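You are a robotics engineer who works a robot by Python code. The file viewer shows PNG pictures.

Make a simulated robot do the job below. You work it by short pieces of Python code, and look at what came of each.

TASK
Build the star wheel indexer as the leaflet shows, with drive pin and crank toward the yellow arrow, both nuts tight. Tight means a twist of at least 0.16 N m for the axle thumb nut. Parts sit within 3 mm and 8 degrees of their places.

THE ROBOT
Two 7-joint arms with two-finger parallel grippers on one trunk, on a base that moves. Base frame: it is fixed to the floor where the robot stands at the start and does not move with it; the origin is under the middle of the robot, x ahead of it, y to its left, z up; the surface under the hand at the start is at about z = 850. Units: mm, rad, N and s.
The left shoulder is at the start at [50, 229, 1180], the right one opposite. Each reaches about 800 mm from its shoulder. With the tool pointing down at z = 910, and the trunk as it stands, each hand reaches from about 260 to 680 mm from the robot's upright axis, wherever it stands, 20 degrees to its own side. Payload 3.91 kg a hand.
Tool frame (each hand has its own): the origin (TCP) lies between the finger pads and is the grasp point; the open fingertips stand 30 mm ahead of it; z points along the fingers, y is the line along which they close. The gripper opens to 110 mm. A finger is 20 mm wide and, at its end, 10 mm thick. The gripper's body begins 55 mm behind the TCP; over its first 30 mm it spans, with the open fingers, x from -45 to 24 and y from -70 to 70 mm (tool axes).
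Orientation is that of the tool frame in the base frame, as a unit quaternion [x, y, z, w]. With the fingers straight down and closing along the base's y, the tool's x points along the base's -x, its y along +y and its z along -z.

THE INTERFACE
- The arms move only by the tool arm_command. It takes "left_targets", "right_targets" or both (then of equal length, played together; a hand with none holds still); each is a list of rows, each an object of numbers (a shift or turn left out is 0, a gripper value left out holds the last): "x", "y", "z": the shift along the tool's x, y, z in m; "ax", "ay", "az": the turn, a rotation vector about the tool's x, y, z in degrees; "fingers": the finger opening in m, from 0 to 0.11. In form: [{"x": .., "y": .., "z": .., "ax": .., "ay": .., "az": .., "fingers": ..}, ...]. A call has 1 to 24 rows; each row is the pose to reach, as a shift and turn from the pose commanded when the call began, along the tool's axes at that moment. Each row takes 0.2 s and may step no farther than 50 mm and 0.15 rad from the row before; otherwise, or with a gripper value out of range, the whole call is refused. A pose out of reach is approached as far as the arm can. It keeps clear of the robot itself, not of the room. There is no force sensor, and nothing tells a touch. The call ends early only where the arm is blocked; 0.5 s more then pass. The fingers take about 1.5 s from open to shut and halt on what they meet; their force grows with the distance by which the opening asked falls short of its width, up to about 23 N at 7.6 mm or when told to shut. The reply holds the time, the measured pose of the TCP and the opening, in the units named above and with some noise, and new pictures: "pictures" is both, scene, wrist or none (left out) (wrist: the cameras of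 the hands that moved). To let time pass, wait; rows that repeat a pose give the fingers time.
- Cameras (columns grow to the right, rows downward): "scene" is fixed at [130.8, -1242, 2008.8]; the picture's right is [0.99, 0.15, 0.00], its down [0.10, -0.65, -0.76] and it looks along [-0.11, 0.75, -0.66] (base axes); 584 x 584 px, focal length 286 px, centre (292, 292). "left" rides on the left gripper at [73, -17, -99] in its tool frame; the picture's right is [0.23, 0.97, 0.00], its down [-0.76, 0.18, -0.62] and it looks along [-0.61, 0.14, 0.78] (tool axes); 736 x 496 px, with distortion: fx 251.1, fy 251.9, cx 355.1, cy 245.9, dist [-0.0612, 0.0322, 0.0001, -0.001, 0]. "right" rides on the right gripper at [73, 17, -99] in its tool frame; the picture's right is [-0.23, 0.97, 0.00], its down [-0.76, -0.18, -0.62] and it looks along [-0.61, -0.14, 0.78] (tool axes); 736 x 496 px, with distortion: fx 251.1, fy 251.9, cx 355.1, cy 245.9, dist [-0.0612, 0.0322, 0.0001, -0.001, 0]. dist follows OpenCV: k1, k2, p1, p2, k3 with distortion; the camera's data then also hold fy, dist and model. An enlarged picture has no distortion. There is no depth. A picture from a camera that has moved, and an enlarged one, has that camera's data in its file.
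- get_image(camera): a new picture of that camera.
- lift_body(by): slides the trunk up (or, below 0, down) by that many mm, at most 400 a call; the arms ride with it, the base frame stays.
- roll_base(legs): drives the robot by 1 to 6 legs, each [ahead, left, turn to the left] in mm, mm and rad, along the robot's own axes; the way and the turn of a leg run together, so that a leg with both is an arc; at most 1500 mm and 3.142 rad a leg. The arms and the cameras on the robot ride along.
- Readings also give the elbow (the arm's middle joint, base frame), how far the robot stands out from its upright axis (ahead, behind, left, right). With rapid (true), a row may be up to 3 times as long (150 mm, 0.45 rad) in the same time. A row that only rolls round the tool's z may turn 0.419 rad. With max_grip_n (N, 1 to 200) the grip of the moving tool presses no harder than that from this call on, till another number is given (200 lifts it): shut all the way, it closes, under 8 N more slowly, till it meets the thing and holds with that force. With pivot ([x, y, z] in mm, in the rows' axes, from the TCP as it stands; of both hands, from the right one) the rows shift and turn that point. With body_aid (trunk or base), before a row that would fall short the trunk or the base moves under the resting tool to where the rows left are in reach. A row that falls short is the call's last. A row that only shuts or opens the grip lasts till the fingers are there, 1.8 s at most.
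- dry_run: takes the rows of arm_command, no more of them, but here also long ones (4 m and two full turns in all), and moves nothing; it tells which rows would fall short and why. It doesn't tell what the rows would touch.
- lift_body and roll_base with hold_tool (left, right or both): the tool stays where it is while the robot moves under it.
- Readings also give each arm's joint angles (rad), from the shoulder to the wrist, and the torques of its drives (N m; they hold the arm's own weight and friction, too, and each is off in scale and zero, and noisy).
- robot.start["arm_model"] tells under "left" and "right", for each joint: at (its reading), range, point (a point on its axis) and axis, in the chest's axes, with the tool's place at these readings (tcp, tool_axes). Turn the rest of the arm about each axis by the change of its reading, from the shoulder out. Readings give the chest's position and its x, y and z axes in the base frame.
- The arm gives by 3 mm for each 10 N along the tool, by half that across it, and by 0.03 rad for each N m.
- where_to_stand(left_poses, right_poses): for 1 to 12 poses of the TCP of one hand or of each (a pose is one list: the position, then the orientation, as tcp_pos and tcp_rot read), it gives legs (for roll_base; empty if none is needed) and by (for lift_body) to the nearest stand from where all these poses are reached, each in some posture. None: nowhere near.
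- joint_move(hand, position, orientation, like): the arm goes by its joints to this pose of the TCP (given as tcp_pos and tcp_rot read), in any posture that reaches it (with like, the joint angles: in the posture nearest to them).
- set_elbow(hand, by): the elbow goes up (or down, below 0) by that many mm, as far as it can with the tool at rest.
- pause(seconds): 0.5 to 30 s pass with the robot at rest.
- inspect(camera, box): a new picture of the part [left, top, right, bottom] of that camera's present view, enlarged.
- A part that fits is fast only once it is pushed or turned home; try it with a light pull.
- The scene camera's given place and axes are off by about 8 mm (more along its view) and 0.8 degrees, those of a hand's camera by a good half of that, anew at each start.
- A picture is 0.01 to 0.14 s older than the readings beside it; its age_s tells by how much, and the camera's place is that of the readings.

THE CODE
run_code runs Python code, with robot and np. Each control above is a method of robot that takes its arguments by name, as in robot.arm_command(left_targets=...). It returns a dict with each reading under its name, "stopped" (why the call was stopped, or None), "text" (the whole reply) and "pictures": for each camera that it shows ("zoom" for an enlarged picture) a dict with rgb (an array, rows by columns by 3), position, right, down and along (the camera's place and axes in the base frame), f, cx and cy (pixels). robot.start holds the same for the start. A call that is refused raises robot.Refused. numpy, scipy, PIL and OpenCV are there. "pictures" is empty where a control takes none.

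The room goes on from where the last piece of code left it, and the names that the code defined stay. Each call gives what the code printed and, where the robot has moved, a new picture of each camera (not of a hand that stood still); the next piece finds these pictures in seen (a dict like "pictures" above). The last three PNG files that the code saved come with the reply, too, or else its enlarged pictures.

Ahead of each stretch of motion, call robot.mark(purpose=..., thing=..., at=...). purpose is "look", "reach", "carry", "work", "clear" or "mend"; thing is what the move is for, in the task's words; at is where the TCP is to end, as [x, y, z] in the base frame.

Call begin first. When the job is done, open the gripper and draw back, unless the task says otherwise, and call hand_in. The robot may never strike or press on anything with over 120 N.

Request:
begin()

```text
The code runs in /workdir/runs/start0.
clock: 0.0
left_tcp_pos: [325.8, 473.4, 1145.0]
left_tcp_rot: [0.0, 1.0, 0.0, 0.0]
left_width: 110.3
left_joint angles: [0.393, 1.637, 0.068, 1.845, 1.768, -1.995, 0.305]
left_joint torques: [5.23, 9.48, 4.45, -0.59, -0.01, -0.01, 0.02]
left_elbow: [59.8, 539.7, 1207.8]
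right_tcp_pos: [413.6, 50.6, 1206.0]
right_tcp_rot: [0.0, 1.0, 0.0, 0.0]
right_width: 110.1
right_joint angles: [1.824, 0.005, -1.175, 1.318, 1.737, -2.011, 1.401]
right_joint torques: [13.32, 1.36, 6.18, -1.5, 0.02, 0.11, -0.07]
right_elbow: [346.5, -211.9, 1264.8]
trunk travel left (down, up): [-400.0, 103.0]
robot x, y, heading: [1.2, 1.5, -0.002]
stands out: [458.0, 295.0, 595.0, 295.0]
chest position: [-1.3, 0.0, 1179.8]
chest axes: [[1.0, 0.0, 0.0], [0.0, 1.0, 0.0], [0.0, 0.0, 1.0]]
at 0 s; pictures: scene, right, left
```

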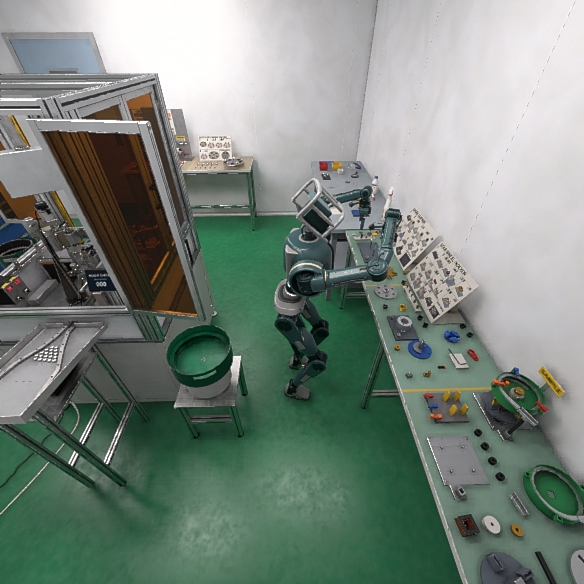

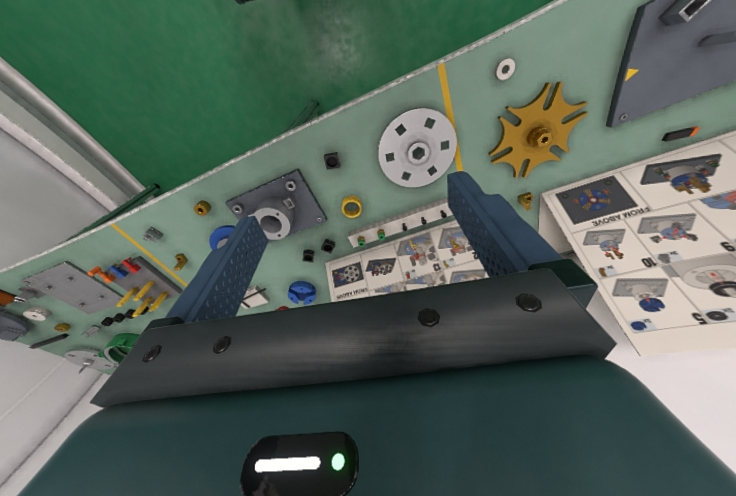

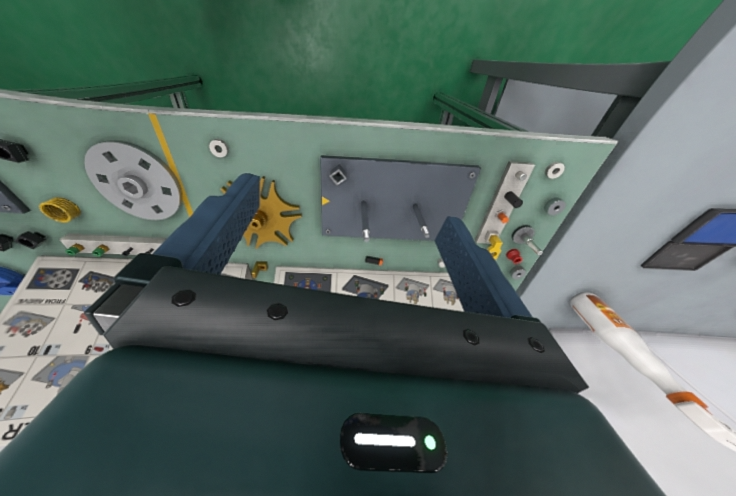

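```python
print(robot.start.keys())
for k,v in robot.start['pictures'].items():
    print(k,{a:b for a,b in v.items() if a!='rgb'})
print(robot.start['arm_model'])
from PIL import Image
def zoom(cam,box,name=None):
    r=robot.inspect(camera=cam,box=box)
    p=r['pictures']['zoom']
    if name: Image.fromarray(p['rgb']).save(name)
    return p
p=zoom('right',[530,130,736,370],'a.png'); print({a:b for a,b in p.items() if a!='rgb'},p['rgb'].shape)
p=zoom('scene',[350,190,490,330],'b.png')
p=zoom('left',[300,130,600,320],'c.png')
```

```text
dict_keys(['stopped', 'text', 'clock', 'left_tcp_pos', 'left_tcp_rot', 'left_width', 'left_joint angles', 'left_joint torques', 'left_elbow', 'right_tcp_pos', 'right_tcp_rot', 'right_width', 'right_joint angles', 'right_joint torques', 'right_elbow', 'trunk travel left (down, up)', 'robot x, y, heading', 'stands out', 'chest position', 'chest axes', 'pictures', 'arm_model'])
scene {'position': array([  130.8, -1242. ,  2008.8]), 'right': array([0.989, 0.148, 0.   ]), 'down': array([ 0.0971, -0.6485, -0.755 ]), 'along': array([-0.1118,  0.7467, -0.6557]), 'f': 285.5, 'cx': 292.0, 'cy': 292.0, 'age_s': 0.094}
right {'position': array([ 339.7,   68.5, 1303.8]), 'right': array([ 0.2273,  0.9738, -0.0012]), 'down': array([ 0.762 , -0.1771,  0.6229]), 'along': array([ 0.6064, -0.1425, -0.7823]), 'f': 251.1, 'cx': 355.1, 'cy': 245.9, 'fy': 251.9, 'dist': array([-0.0612,  0.0322,  0.0001, -0.001 ,  0.    ]), 'model': 'radial', 'age_s': 0.044}
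left {'position': array([ 251.9,  458.4, 1241.9]), 'right': array([-2.274e-01,  9.738e-01,  7.000e-04]), 'down': array([0.7615, 0.1774, 0.6234]), 'along': array([ 0.607 ,  0.1423, -0.7819]), 'f': 251.1, 'cx': 355.1, 'cy': 245.9, 'fy': 251.9, 'dist': array([-0.0612,  0.0322,  0.0001, -0.001 ,  0.    ]), 'model': 'radial', 'age_s': 0.039}
{'left': {'at': [0.39305, 1.63712, 0.06737, 1.84464, 1.76837, -1.99421, 0.30543], 'range': [[-1.15192, 2.96706], [-0.40143, 2.56563], [-2.56563, 2.56563], [0.03491, 2.51327], [-2.86234, 2.86234], [-2.00713, 2.00713], [-3.00197, 3.00197]], 'point': [[50.0, 164.6, 0.0], [50.0, 229.0, 0.0], [47.6, 321.8, 5.7], [60.1, 538.2, 27.8], [147.9, 531.1, 70.9], [325.2, 475.2, 154.7], [325.3, 475.2, 99.7]], 'axis': [[0.0, -1.0, 0.0], [0.9238, 0.0, 0.383], [0.0254, -0.9978, -0.0612], [0.4434, 0.0661, -0.8939], [-0.8694, 0.2741, -0.411], [-0.3007, -0.9537, -0.0001], [-0.0001, 0.0, 1.0]], 'slides': [False, False, False, False, False, False, False], 'tcp': [325.3, 475.2, -35.3], 'tool_axes': [[-1.0, 0.0, -0.0001], [0.0, 1.0, 0.0], [0.0001, 0.0, -1.0]]}, 'right': {'at': [1.82439, 0.00489, -1.17496, 1.31737, 1.73608, -2.0101, 1.40063], 'range': [[-1.15192, 2.96706], [-0.40143, 2.56563], [-2.56563, 2.56563], [0.03491, 2.51327], [-2.86234, 2.86234], [-2.00713, 2.00713], [-3.00197, 3.00197]], 'point': [[50.0, -164.6, 0.0], [50.0, -229.0, 0.0], [140.0, -229.4, 23.3], [348.2, -212.0, 85.3], [382.2, -131.1, 129.1], [413.4, 50.8, 215.8], [413.4, 50.8, 160.8]], 'axis': [[0.0, -1.0, 0.0], [0.2509, 0.0, -0.968], [0.968, -0.0048, 0.2509], [-0.2333, -0.3855, 0.8927], [0.1533, 0.892, 0.4253], [0.9855, -0.1694, 0.0001], [0.0001, 0.0, -1.0]], 'slides': [False, False, False, False, False, False, False], 'tcp': [413.4, 50.8, 25.8], 'tool_axes': [[-1.0, 0.0001, -0.0001], [0.0001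, 1.0, 0.0], [0.0001, 0.0, -1.0]]}}
{'position': array([ 339.7,   68.5, 1303.8]), 'right': array([ 0.2273,  0.9738, -0.0012]), 'down': array([ 0.762 , -0.1771,  0.6229]), 'along': array([ 0.6064, -0.1425, -0.7823]), 'f': 508.6, 'cx': -192.7, 'cy': 241.0, 'age_s': 0.044} (499, 736, 3)
at 0 s; pictures: a.png, b.png, c.png
```

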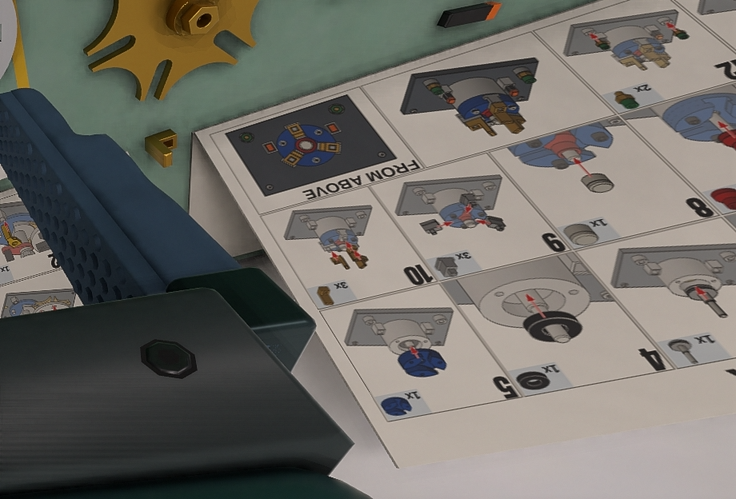

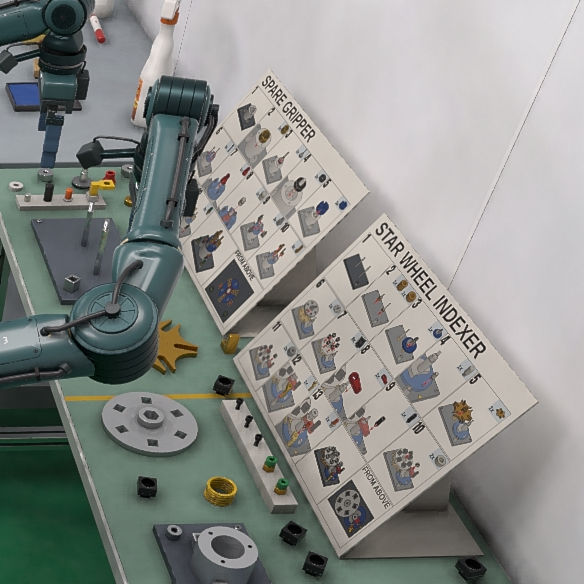

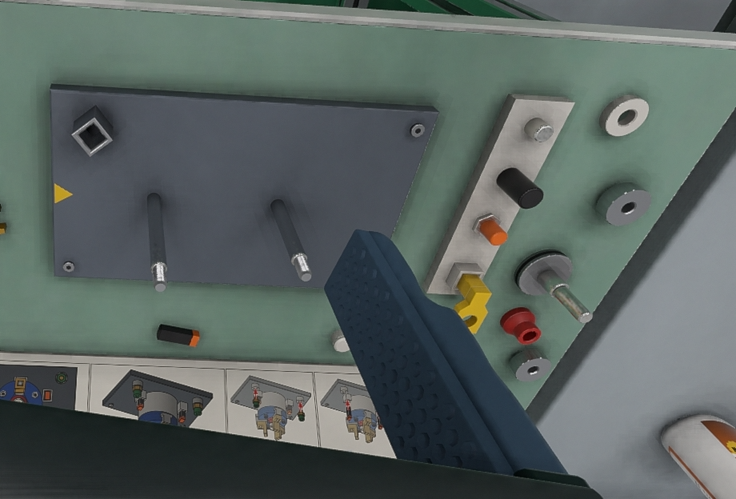

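```python
p=zoom('scene',[400,238,484,326],'a.png')
p=zoom('right',[310,200,510,310],'b.png')
p=zoom('left',[0,240,180,460],'c.png')
```

```text
at 0 s; pictures: a.png, b.png, c.png
```

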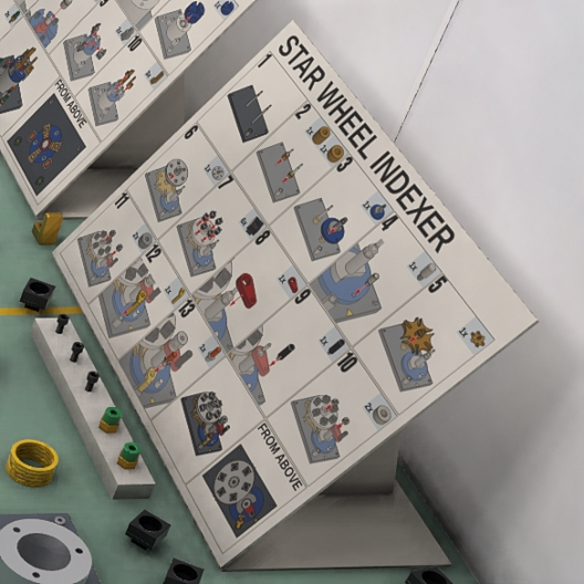

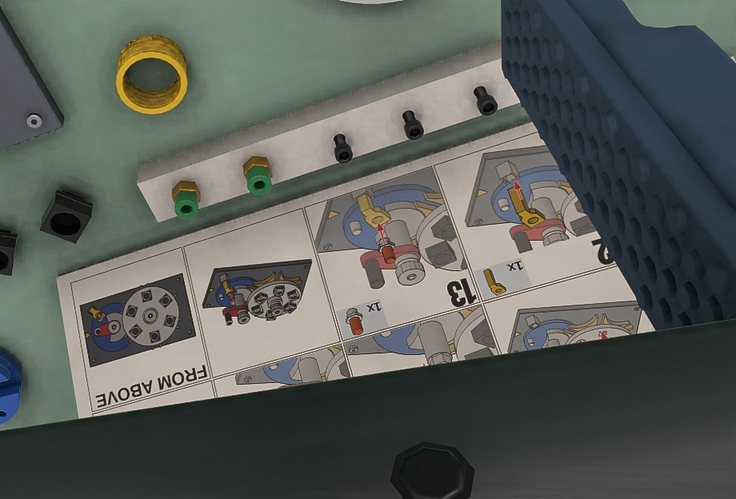

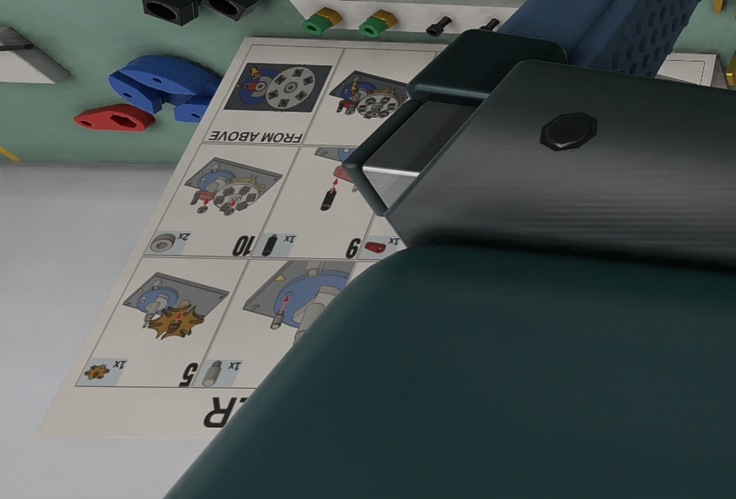

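```python
import cv2
p=zoom('scene',[380,300,480,400],'a.png')
p=zoom('scene',[345,215,425,305],'b.png')
p=zoom('scene',[395,360,515,480],'c.png')
```

```text
at 0 s; pictures: a.png, b.png, c.png
```

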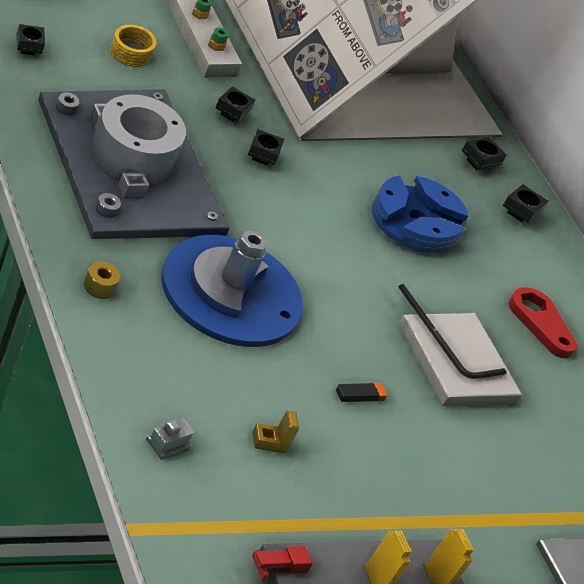

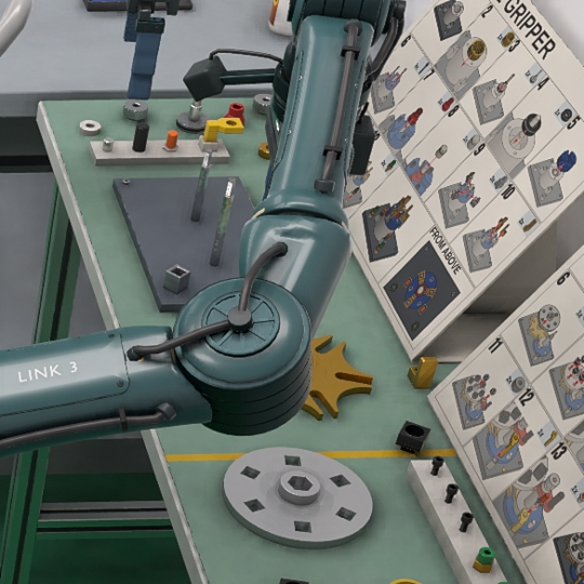

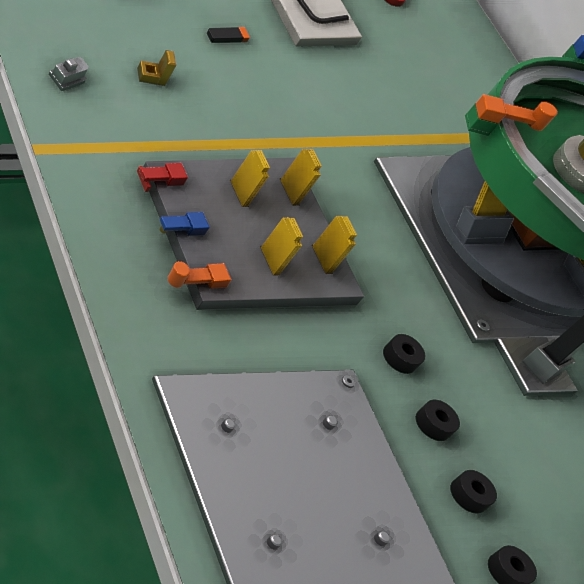

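```python
p=zoom('scene',[400,238,484,326])
src=np.float32([[293,22],[538,323],[224,569],[53,257]])
W,H=1500,1150
M=cv2.getPerspectiveTransform(src,np.float32([[0,0],[W,0],[W,H],[0,H]]))
im=cv2.warpPerspective(p['rgb'],M,(W,H),flags=cv2.INTER_CUBIC)
Image.fromarray(im).save('a.png')
p=zoom('right',[325,235,425,305]); Image.fromarray(p['rgb'][::-1,::-1]).save('b.png')
p=zoom('right',[390,222,490,292]); Image.fromarray(p['rgb'][::-1,::-1]).save('c.png')
```

```text
at 0 s; pictures: a.png, b.png, c.png
```

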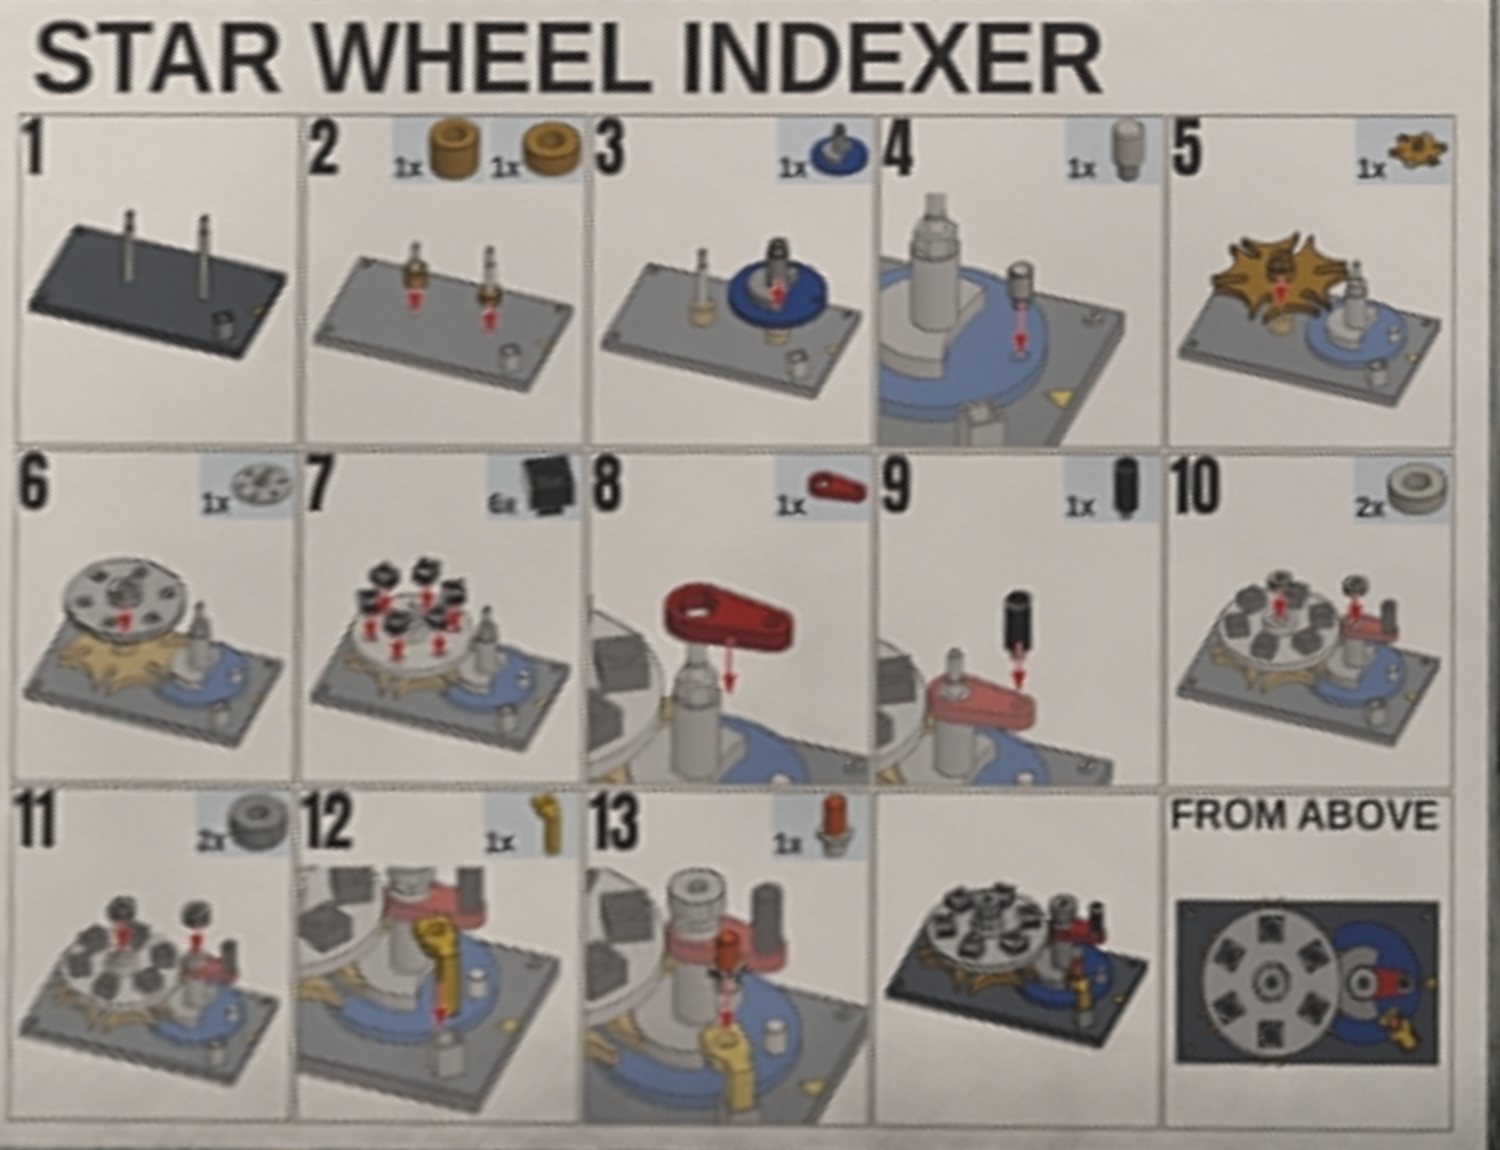

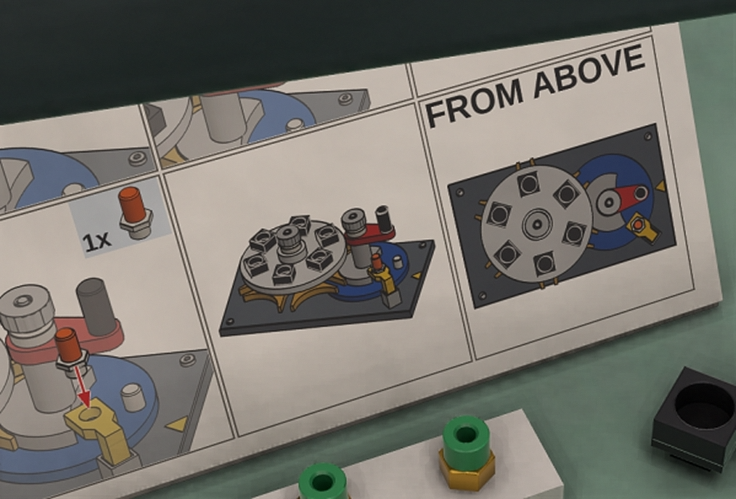

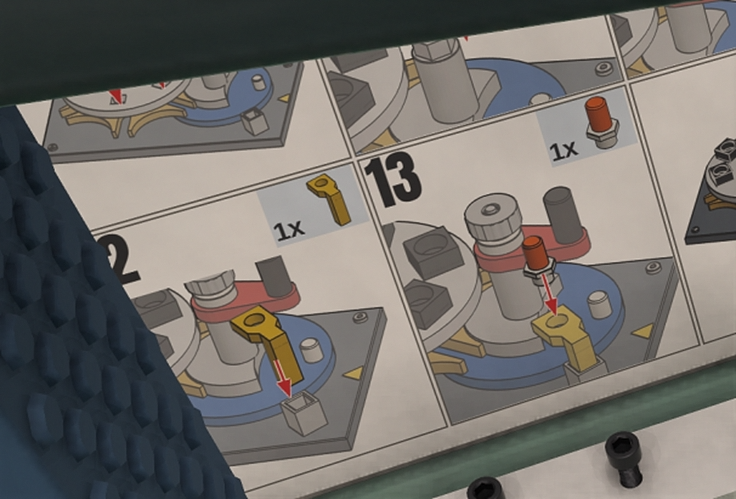

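```python
from scipy.spatial.transform import Rotation as Rot
import pickle, os, time
def ray(p,u,v):
    if 'dist' in p:
        K=np.array([[p['f'],0,p['cx']],[0,p['fy'],p['cy']],[0,0,1.]])
        x,y=cv2.undistortPoints(np.array([[[u,v]]],float),K,np.array(p['dist'],float))[0,0]
    else:
        x,y=(u-p['cx'])/p['f'],(v-p['cy'])/p['f']
    d=x*np.array(p['right'])+y*np.array(p['down'])+np.array(p['along'])
    return np.array(p['position'],float),d/np.linalg.norm(d)
def hit(p,u,v,z):
    o,d=ray(p,u,v); return o+d*(z-o[2])/d[2]
def proj(p,X):
    X=np.asarray(X,float); D=X-np.array(p['position'])
    w=D@np.array(p['along']); x=D@np.array(p['right'])/w; y=D@np.array(p['down'])/w
    if 'dist' in p:
        k1,k2,p1,p2,k3=p['dist']; r2=x*x+y*y; s=1+k1*r2+k2*r2*r2
        x,y=x*s+2*p1*x*y+p2*(r2+2*x*x), y*s+p1*(r2+2*y*y)+2*p2*x*y
        return np.stack([p['f']*x+p['cx'],p['fy']*y+p['cy']],-1)
    return np.stack([p['f']*x+p['cx'],p['f']*y+p['cy']],-1)
def tri(rays):
    A=np.zeros((3,3));b=np.zeros(3)
    for o,d in rays:
        P=np.eye(3)-np.outer(d,d);A+=P;b+=P@o
    X=np.linalg.solve(A,b)
    return X,[float(np.linalg.norm(np.cross(X-o,d))) for o,d in rays]
def tiles(cam,box,w=122,h=82,ov=8):
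    out=[]
    l,t,r,b=box
    nx=max(1,int(np.ceil((r-l-ov)/(w-ov))));ny=max(1,int(np.ceil((b-t-ov)/(h-ov))))
    for y in np.linspace(t,max(t,b-h),ny):
        for x in np.linspace(l,max(l,r-w),nx):
            out.append(robot.inspect(camera=cam,box=[int(x),int(y),int(x)+w,int(y)+h])['pictures']['zoom'])
    return out
def ortho(ps,x0,x1,y0,y1,z,s=2,grid=50):
    # image: up=+x, left=+y
    ys=np.arange(y1,y0,-1/s); xs=np.arange(x1,x0,-1/s)
    Y,X=np.meshgrid(ys,xs); P=np.stack([X,Y,np.full_like(X,z)],-1)
    out=np.zeros(X.shape+(3,),np.uint8); best=np.zeros(X.shape)
    for p in ps:
        uv=proj(p,P).astype(np.float32); h,w=p['rgb'].shape[:2]
        m=np.minimum(np.minimum(uv[...,0],w-1-uv[...,0]),np.minimum(uv[...,1],h-1-uv[...,1]))
        ok=(m>best)&(((P-p['position'])@p['along'])>0)
        if ok.any():
            im=cv2.remap(p['rgb'],uv[...,0],uv[...,1],cv2.INTER_LINEAR); out[ok]=im[ok]; best[ok]=m[ok]
    if grid:
        for x in np.arange(np.ceil(x0/grid)*grid,x1,grid):
            v=int(round((x1-x)*s)); cv2.line(out,(0,v),(12,v),(255,0,0),1); cv2.putText(out,'%d'%x,(14,v+4),0,0.4,(255,0,0),1)
            for y in np.arange(np.ceil(y0/grid)*grid,y1,grid):
                cv2.drawMarker(out,(int(round((y1-y)*s)),v),(255,0,255),cv2.MARKER_CROSS,5,1)
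        for y in np.arange(np.ceil(y0/grid)*grid,y1,grid):
            u=int(round((y1-y)*s)); cv2.line(out,(u,0),(u,10),(255,0,0),1); cv2.putText(out,'%d'%y,(u-14,22),0,0.4,(255,0,0),1)
    return out
def save(im,n): Image.fromarray(np.ascontiguousarray(im)).save(n)
t0=time.time()
TL0=tiles('left',[0,90,640,310]); TR0=tiles('right',[90,0,736,340]); TS0=tiles('scene',[345,215,500,400],96,96)
print(time.time()-t0,len(TL0),len(TR0),len(TS0))
save(ortho(TL0,280,680,-50,800,850),'a.png')
save(ortho(TR0,280,800,-700,400,850,1.6),'b.png')
save(ortho(TS0,280,850,-700,800,850,1.2),'c.png')
```

```text
41.054513692855835 18 30 6
at 0 s; pictures: a.png, b.png, c.png
```

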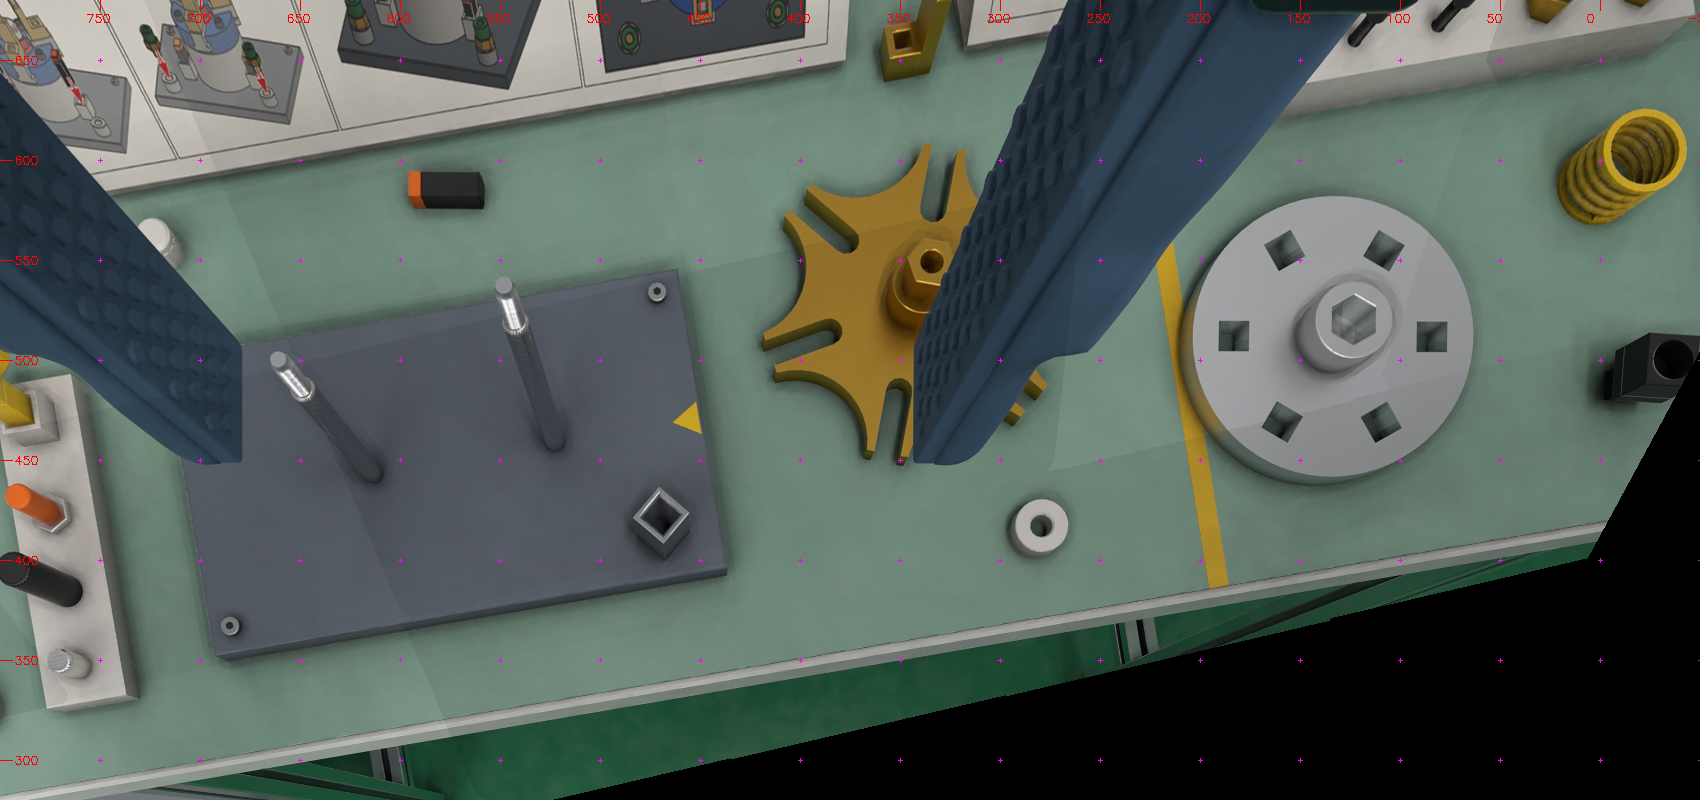

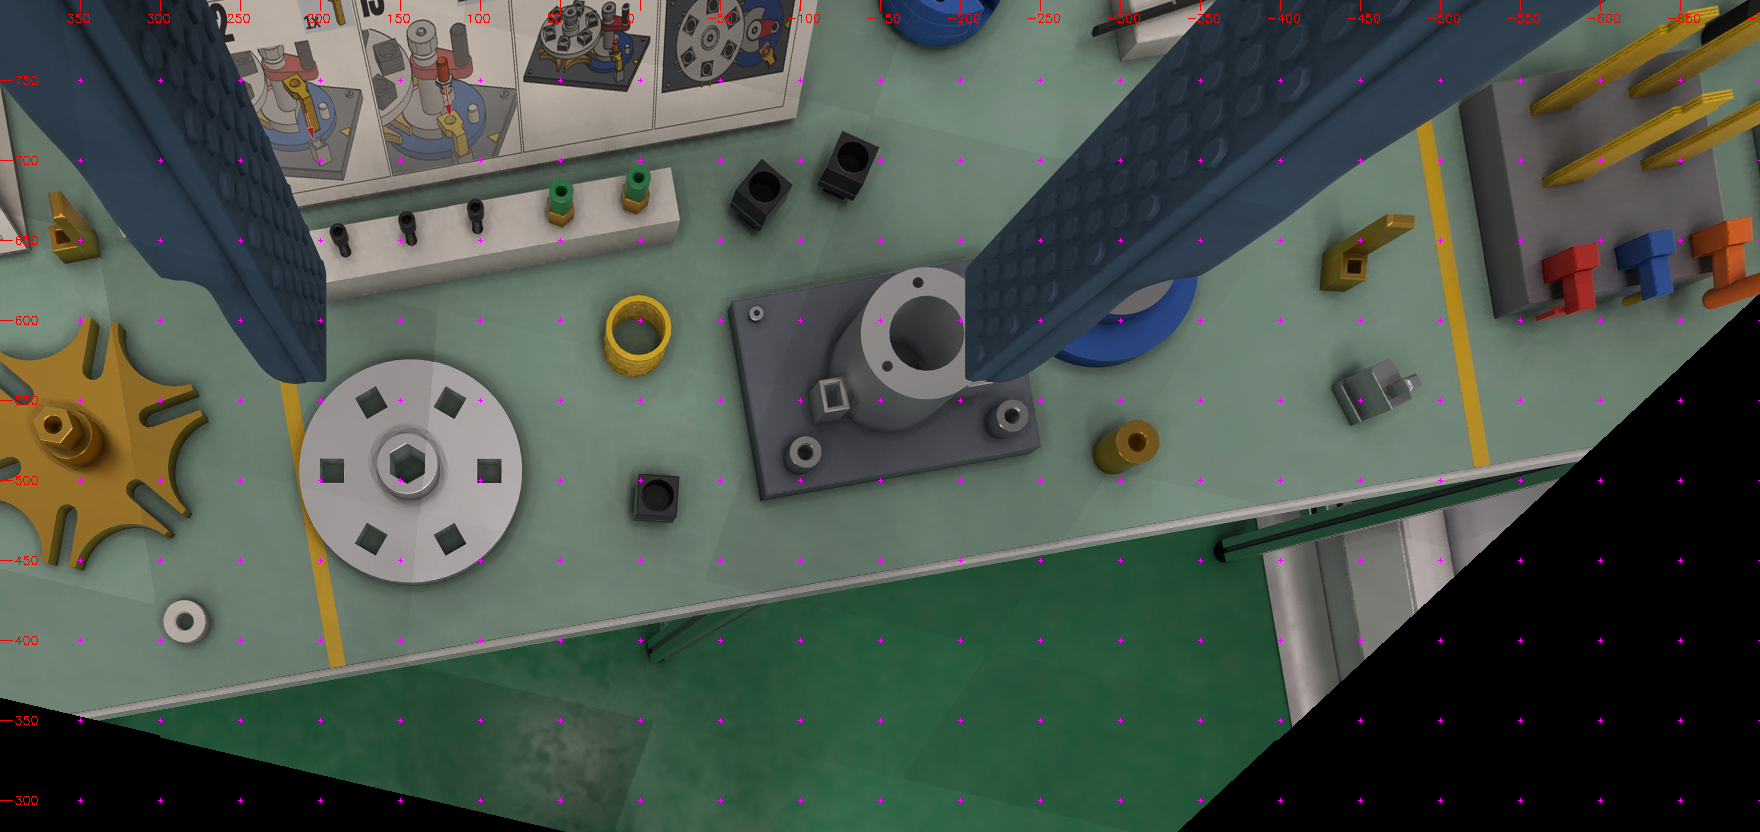

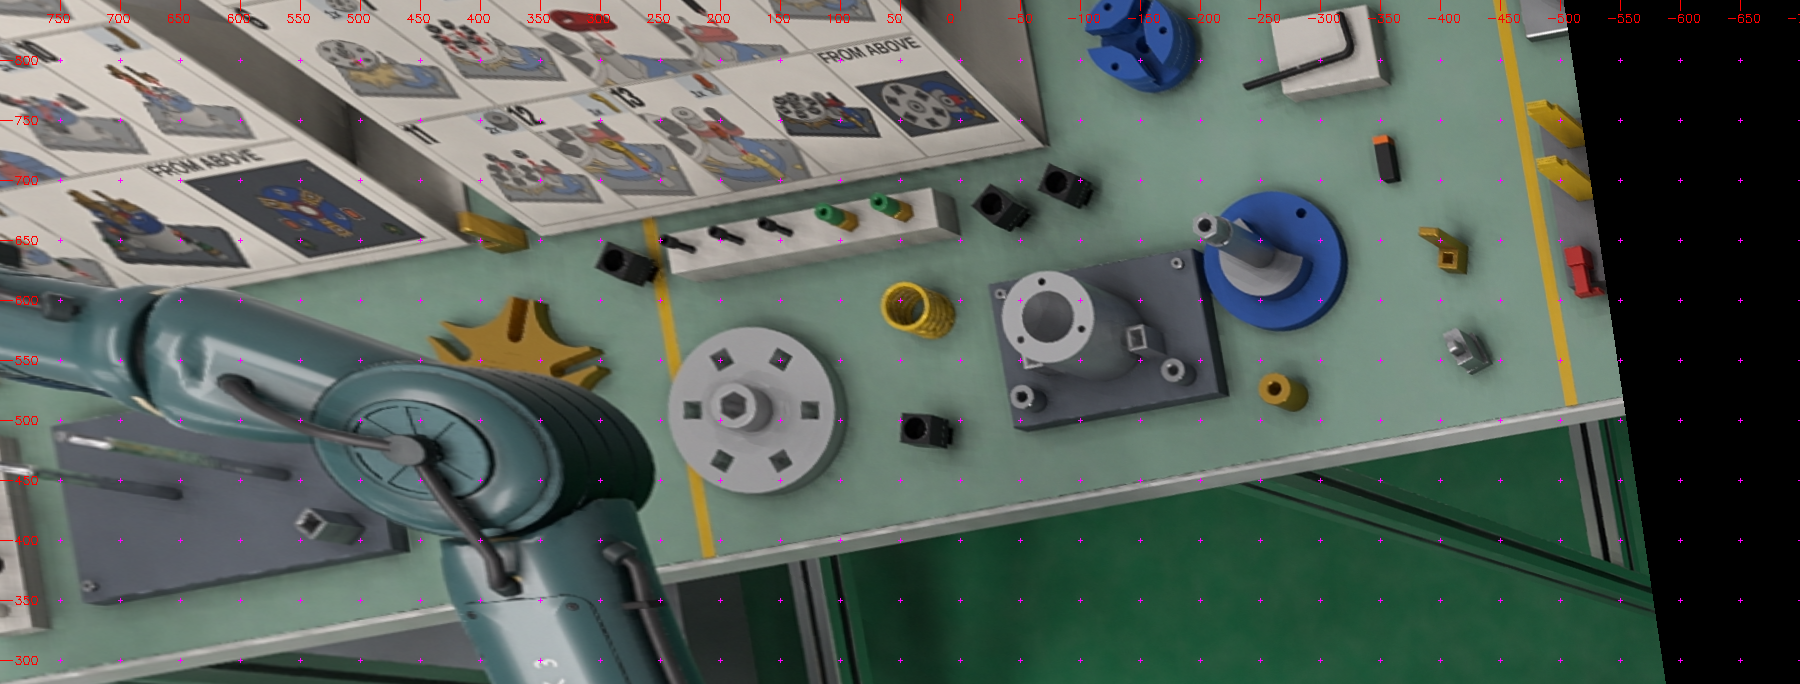

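```python
save(ortho(TL0,250,680,600,1000,850,3),'a.png')
save(ortho(TS0,450,1020,-600,100,850,2),'b.png')
p=zoom('scene',[345,215,400,260],'c.png')
```

```text
at 0 s; pictures: a.png, b.png, c.png
```

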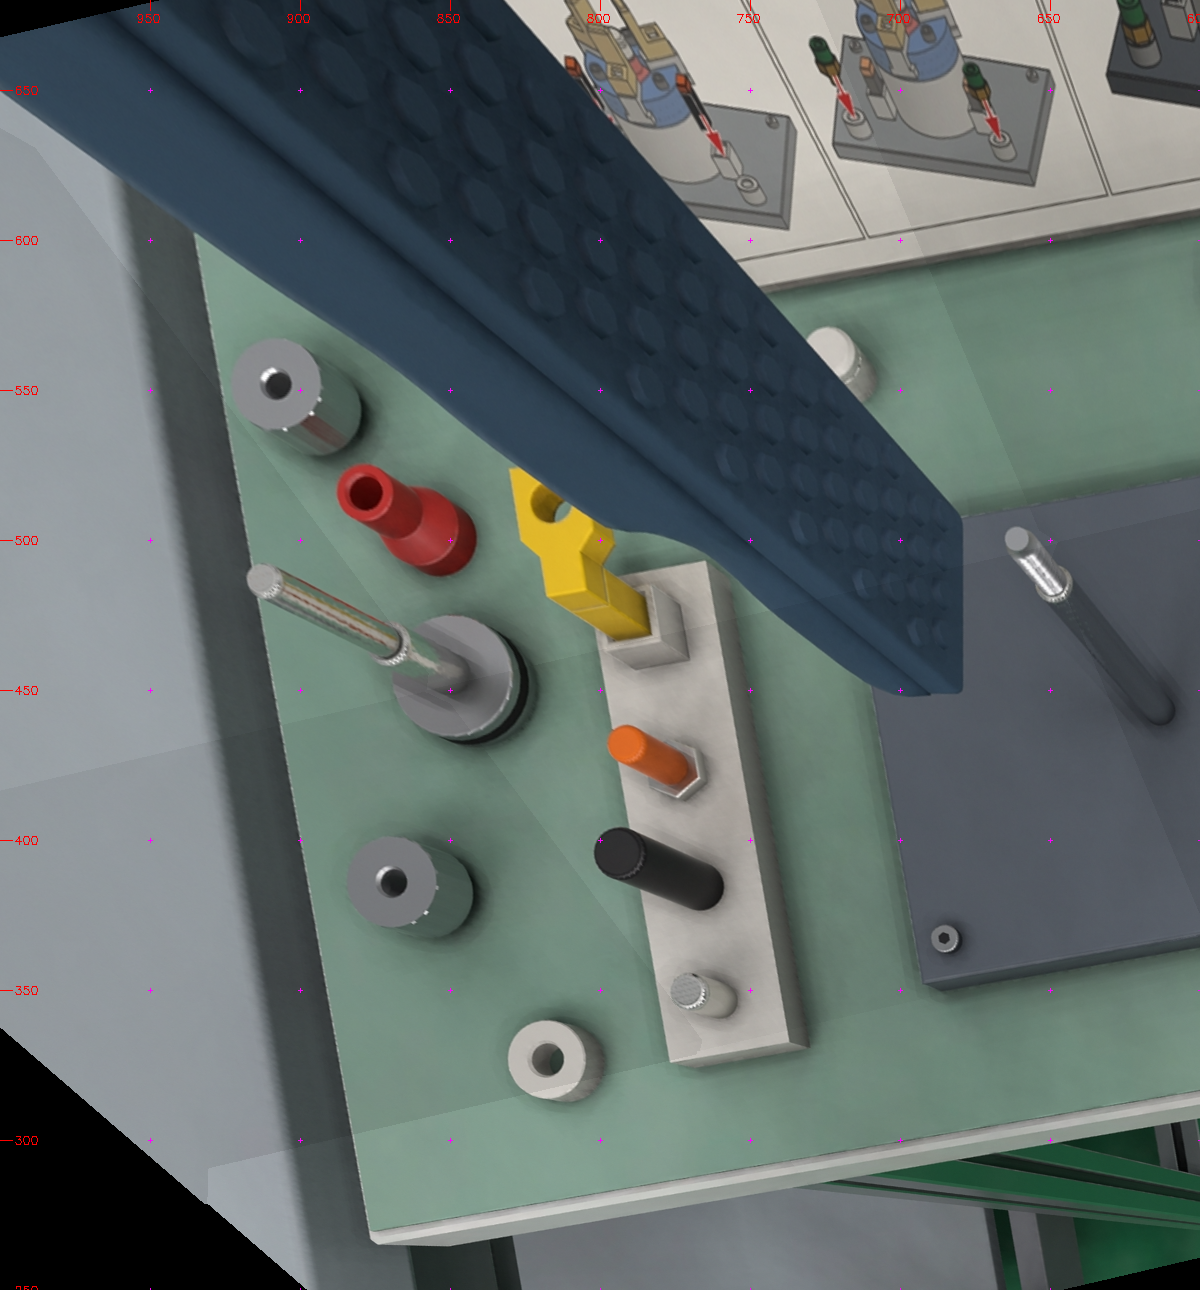

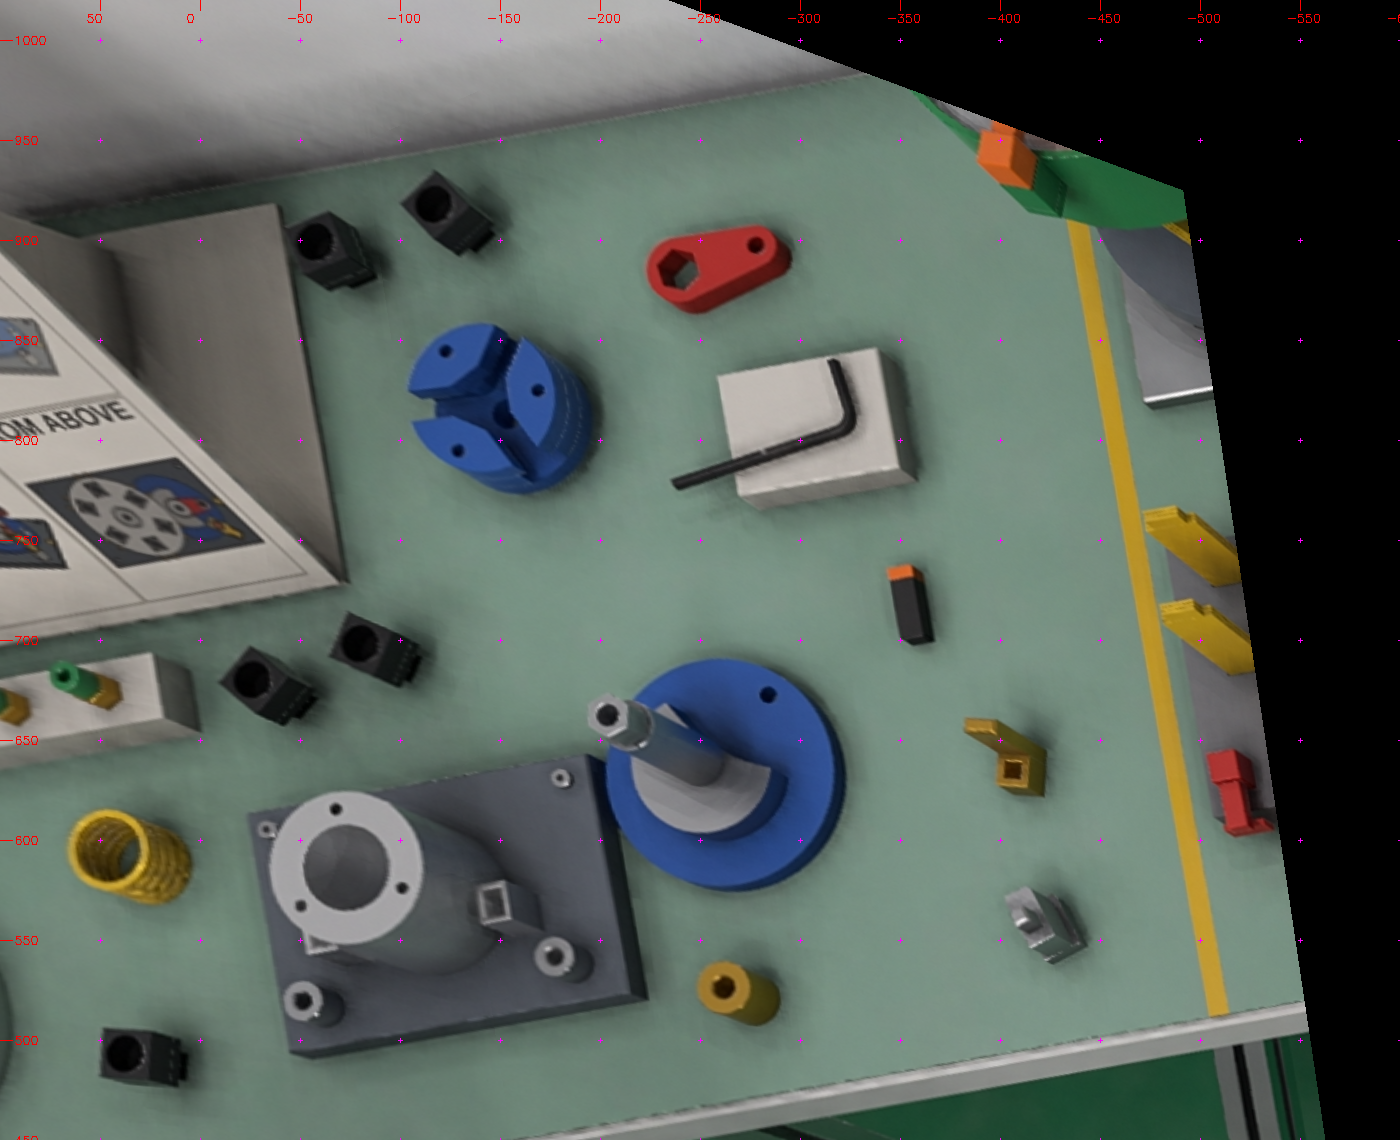

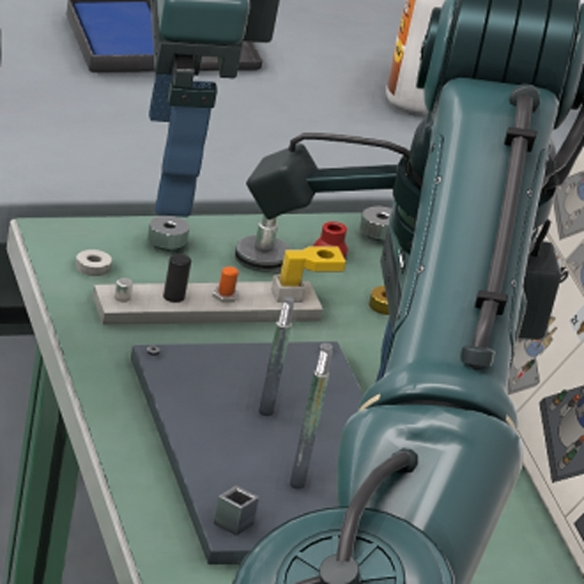

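```python
for i in range(4):
    r=robot.get_image(camera='left')
    p=r['pictures']['left']
    print({k:v for k,v in r.items() if k not in('pictures',)}, p['position'],p['along'],p['right'])
p=zoom('scene',[290,140,420,330],'a.png')
p=zoom('scene',[150,270,400,450],'b.png')
save(ortho([robot.start['pictures']['left']],-200,800,400,1400,850,0.8,100),'c.png')
```

```text
{'stopped': None, 'text': 'taken', 'taken': ''} [ 251.9  458.4 1241.9] [ 0.607   0.1423 -0.7819] [-2.274e-01  9.738e-01  7.000e-04]
{'stopped': None, 'text': 'taken', 'taken': ''} [ 251.9  458.4 1241.9] [ 0.607   0.1423 -0.7819] [-2.274e-01  9.738e-01  7.000e-04]
{'stopped': None, 'text': 'taken', 'taken': ''} [ 251.9  458.4 1241.9] [ 0.607   0.1423 -0.7819] [-2.274e-01  9.738e-01  7.000e-04]
{'stopped': None, 'text': 'taken', 'taken': ''} [ 251.9  458.4 1241.9] [ 0.607   0.1423 -0.7819] [-2.274e-01  9.738e-01  7.000e-04]
at 0 s; pictures: a.png, b.png, c.png
```

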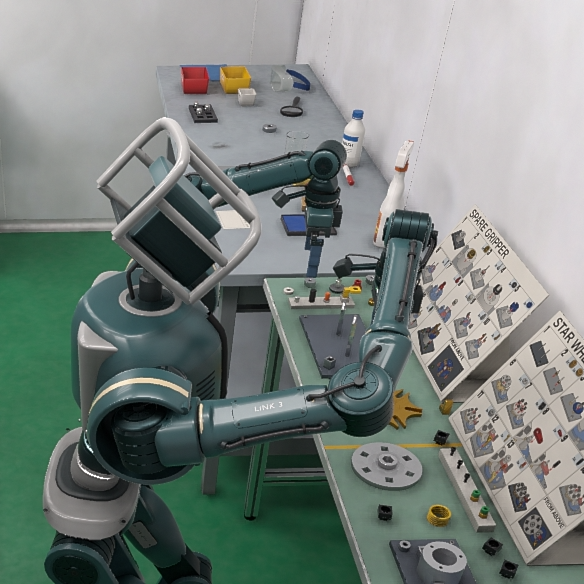

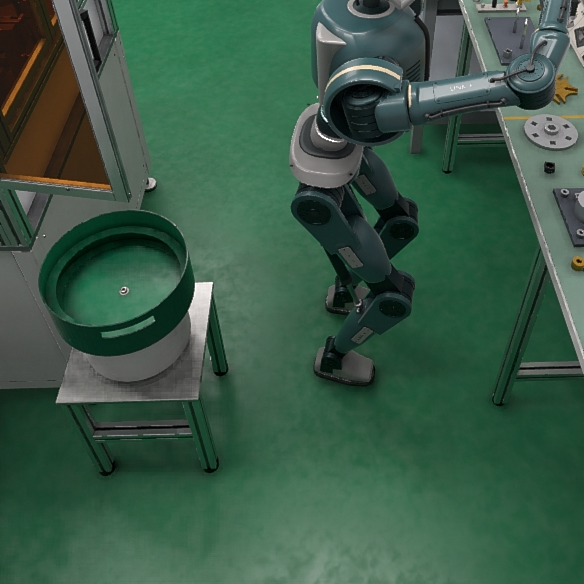

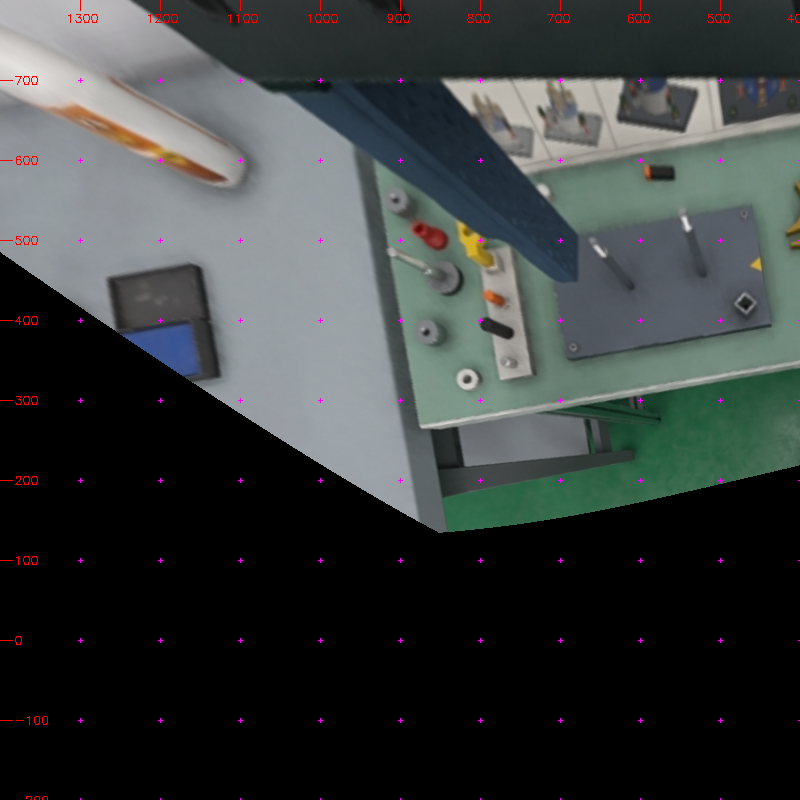

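```python
S0=robot.start['pictures']['scene']
print('grey table corner',hit(S0,290+217*190/584-30,140+277*190/584,850))
p=zoom('scene',[310,200,400,290]); save(p['rgb'],'c.png'); PS1=p
pa=zoom('left',[190,160,313,243],'a.png')
pb=zoom('left',[400,200,523,283],'b.png')
print(pa['f'],pa['cx'],pa['cy'],pb['f'],pb['cx'],pb['cy'])
```

```text
grey table corner [132.83958279 894.61643251 850.        ]
1457.4 980.5 512.4 1453.8 -260.8 275.7
at 0 s; pictures: c.png, a.png, b.png
```

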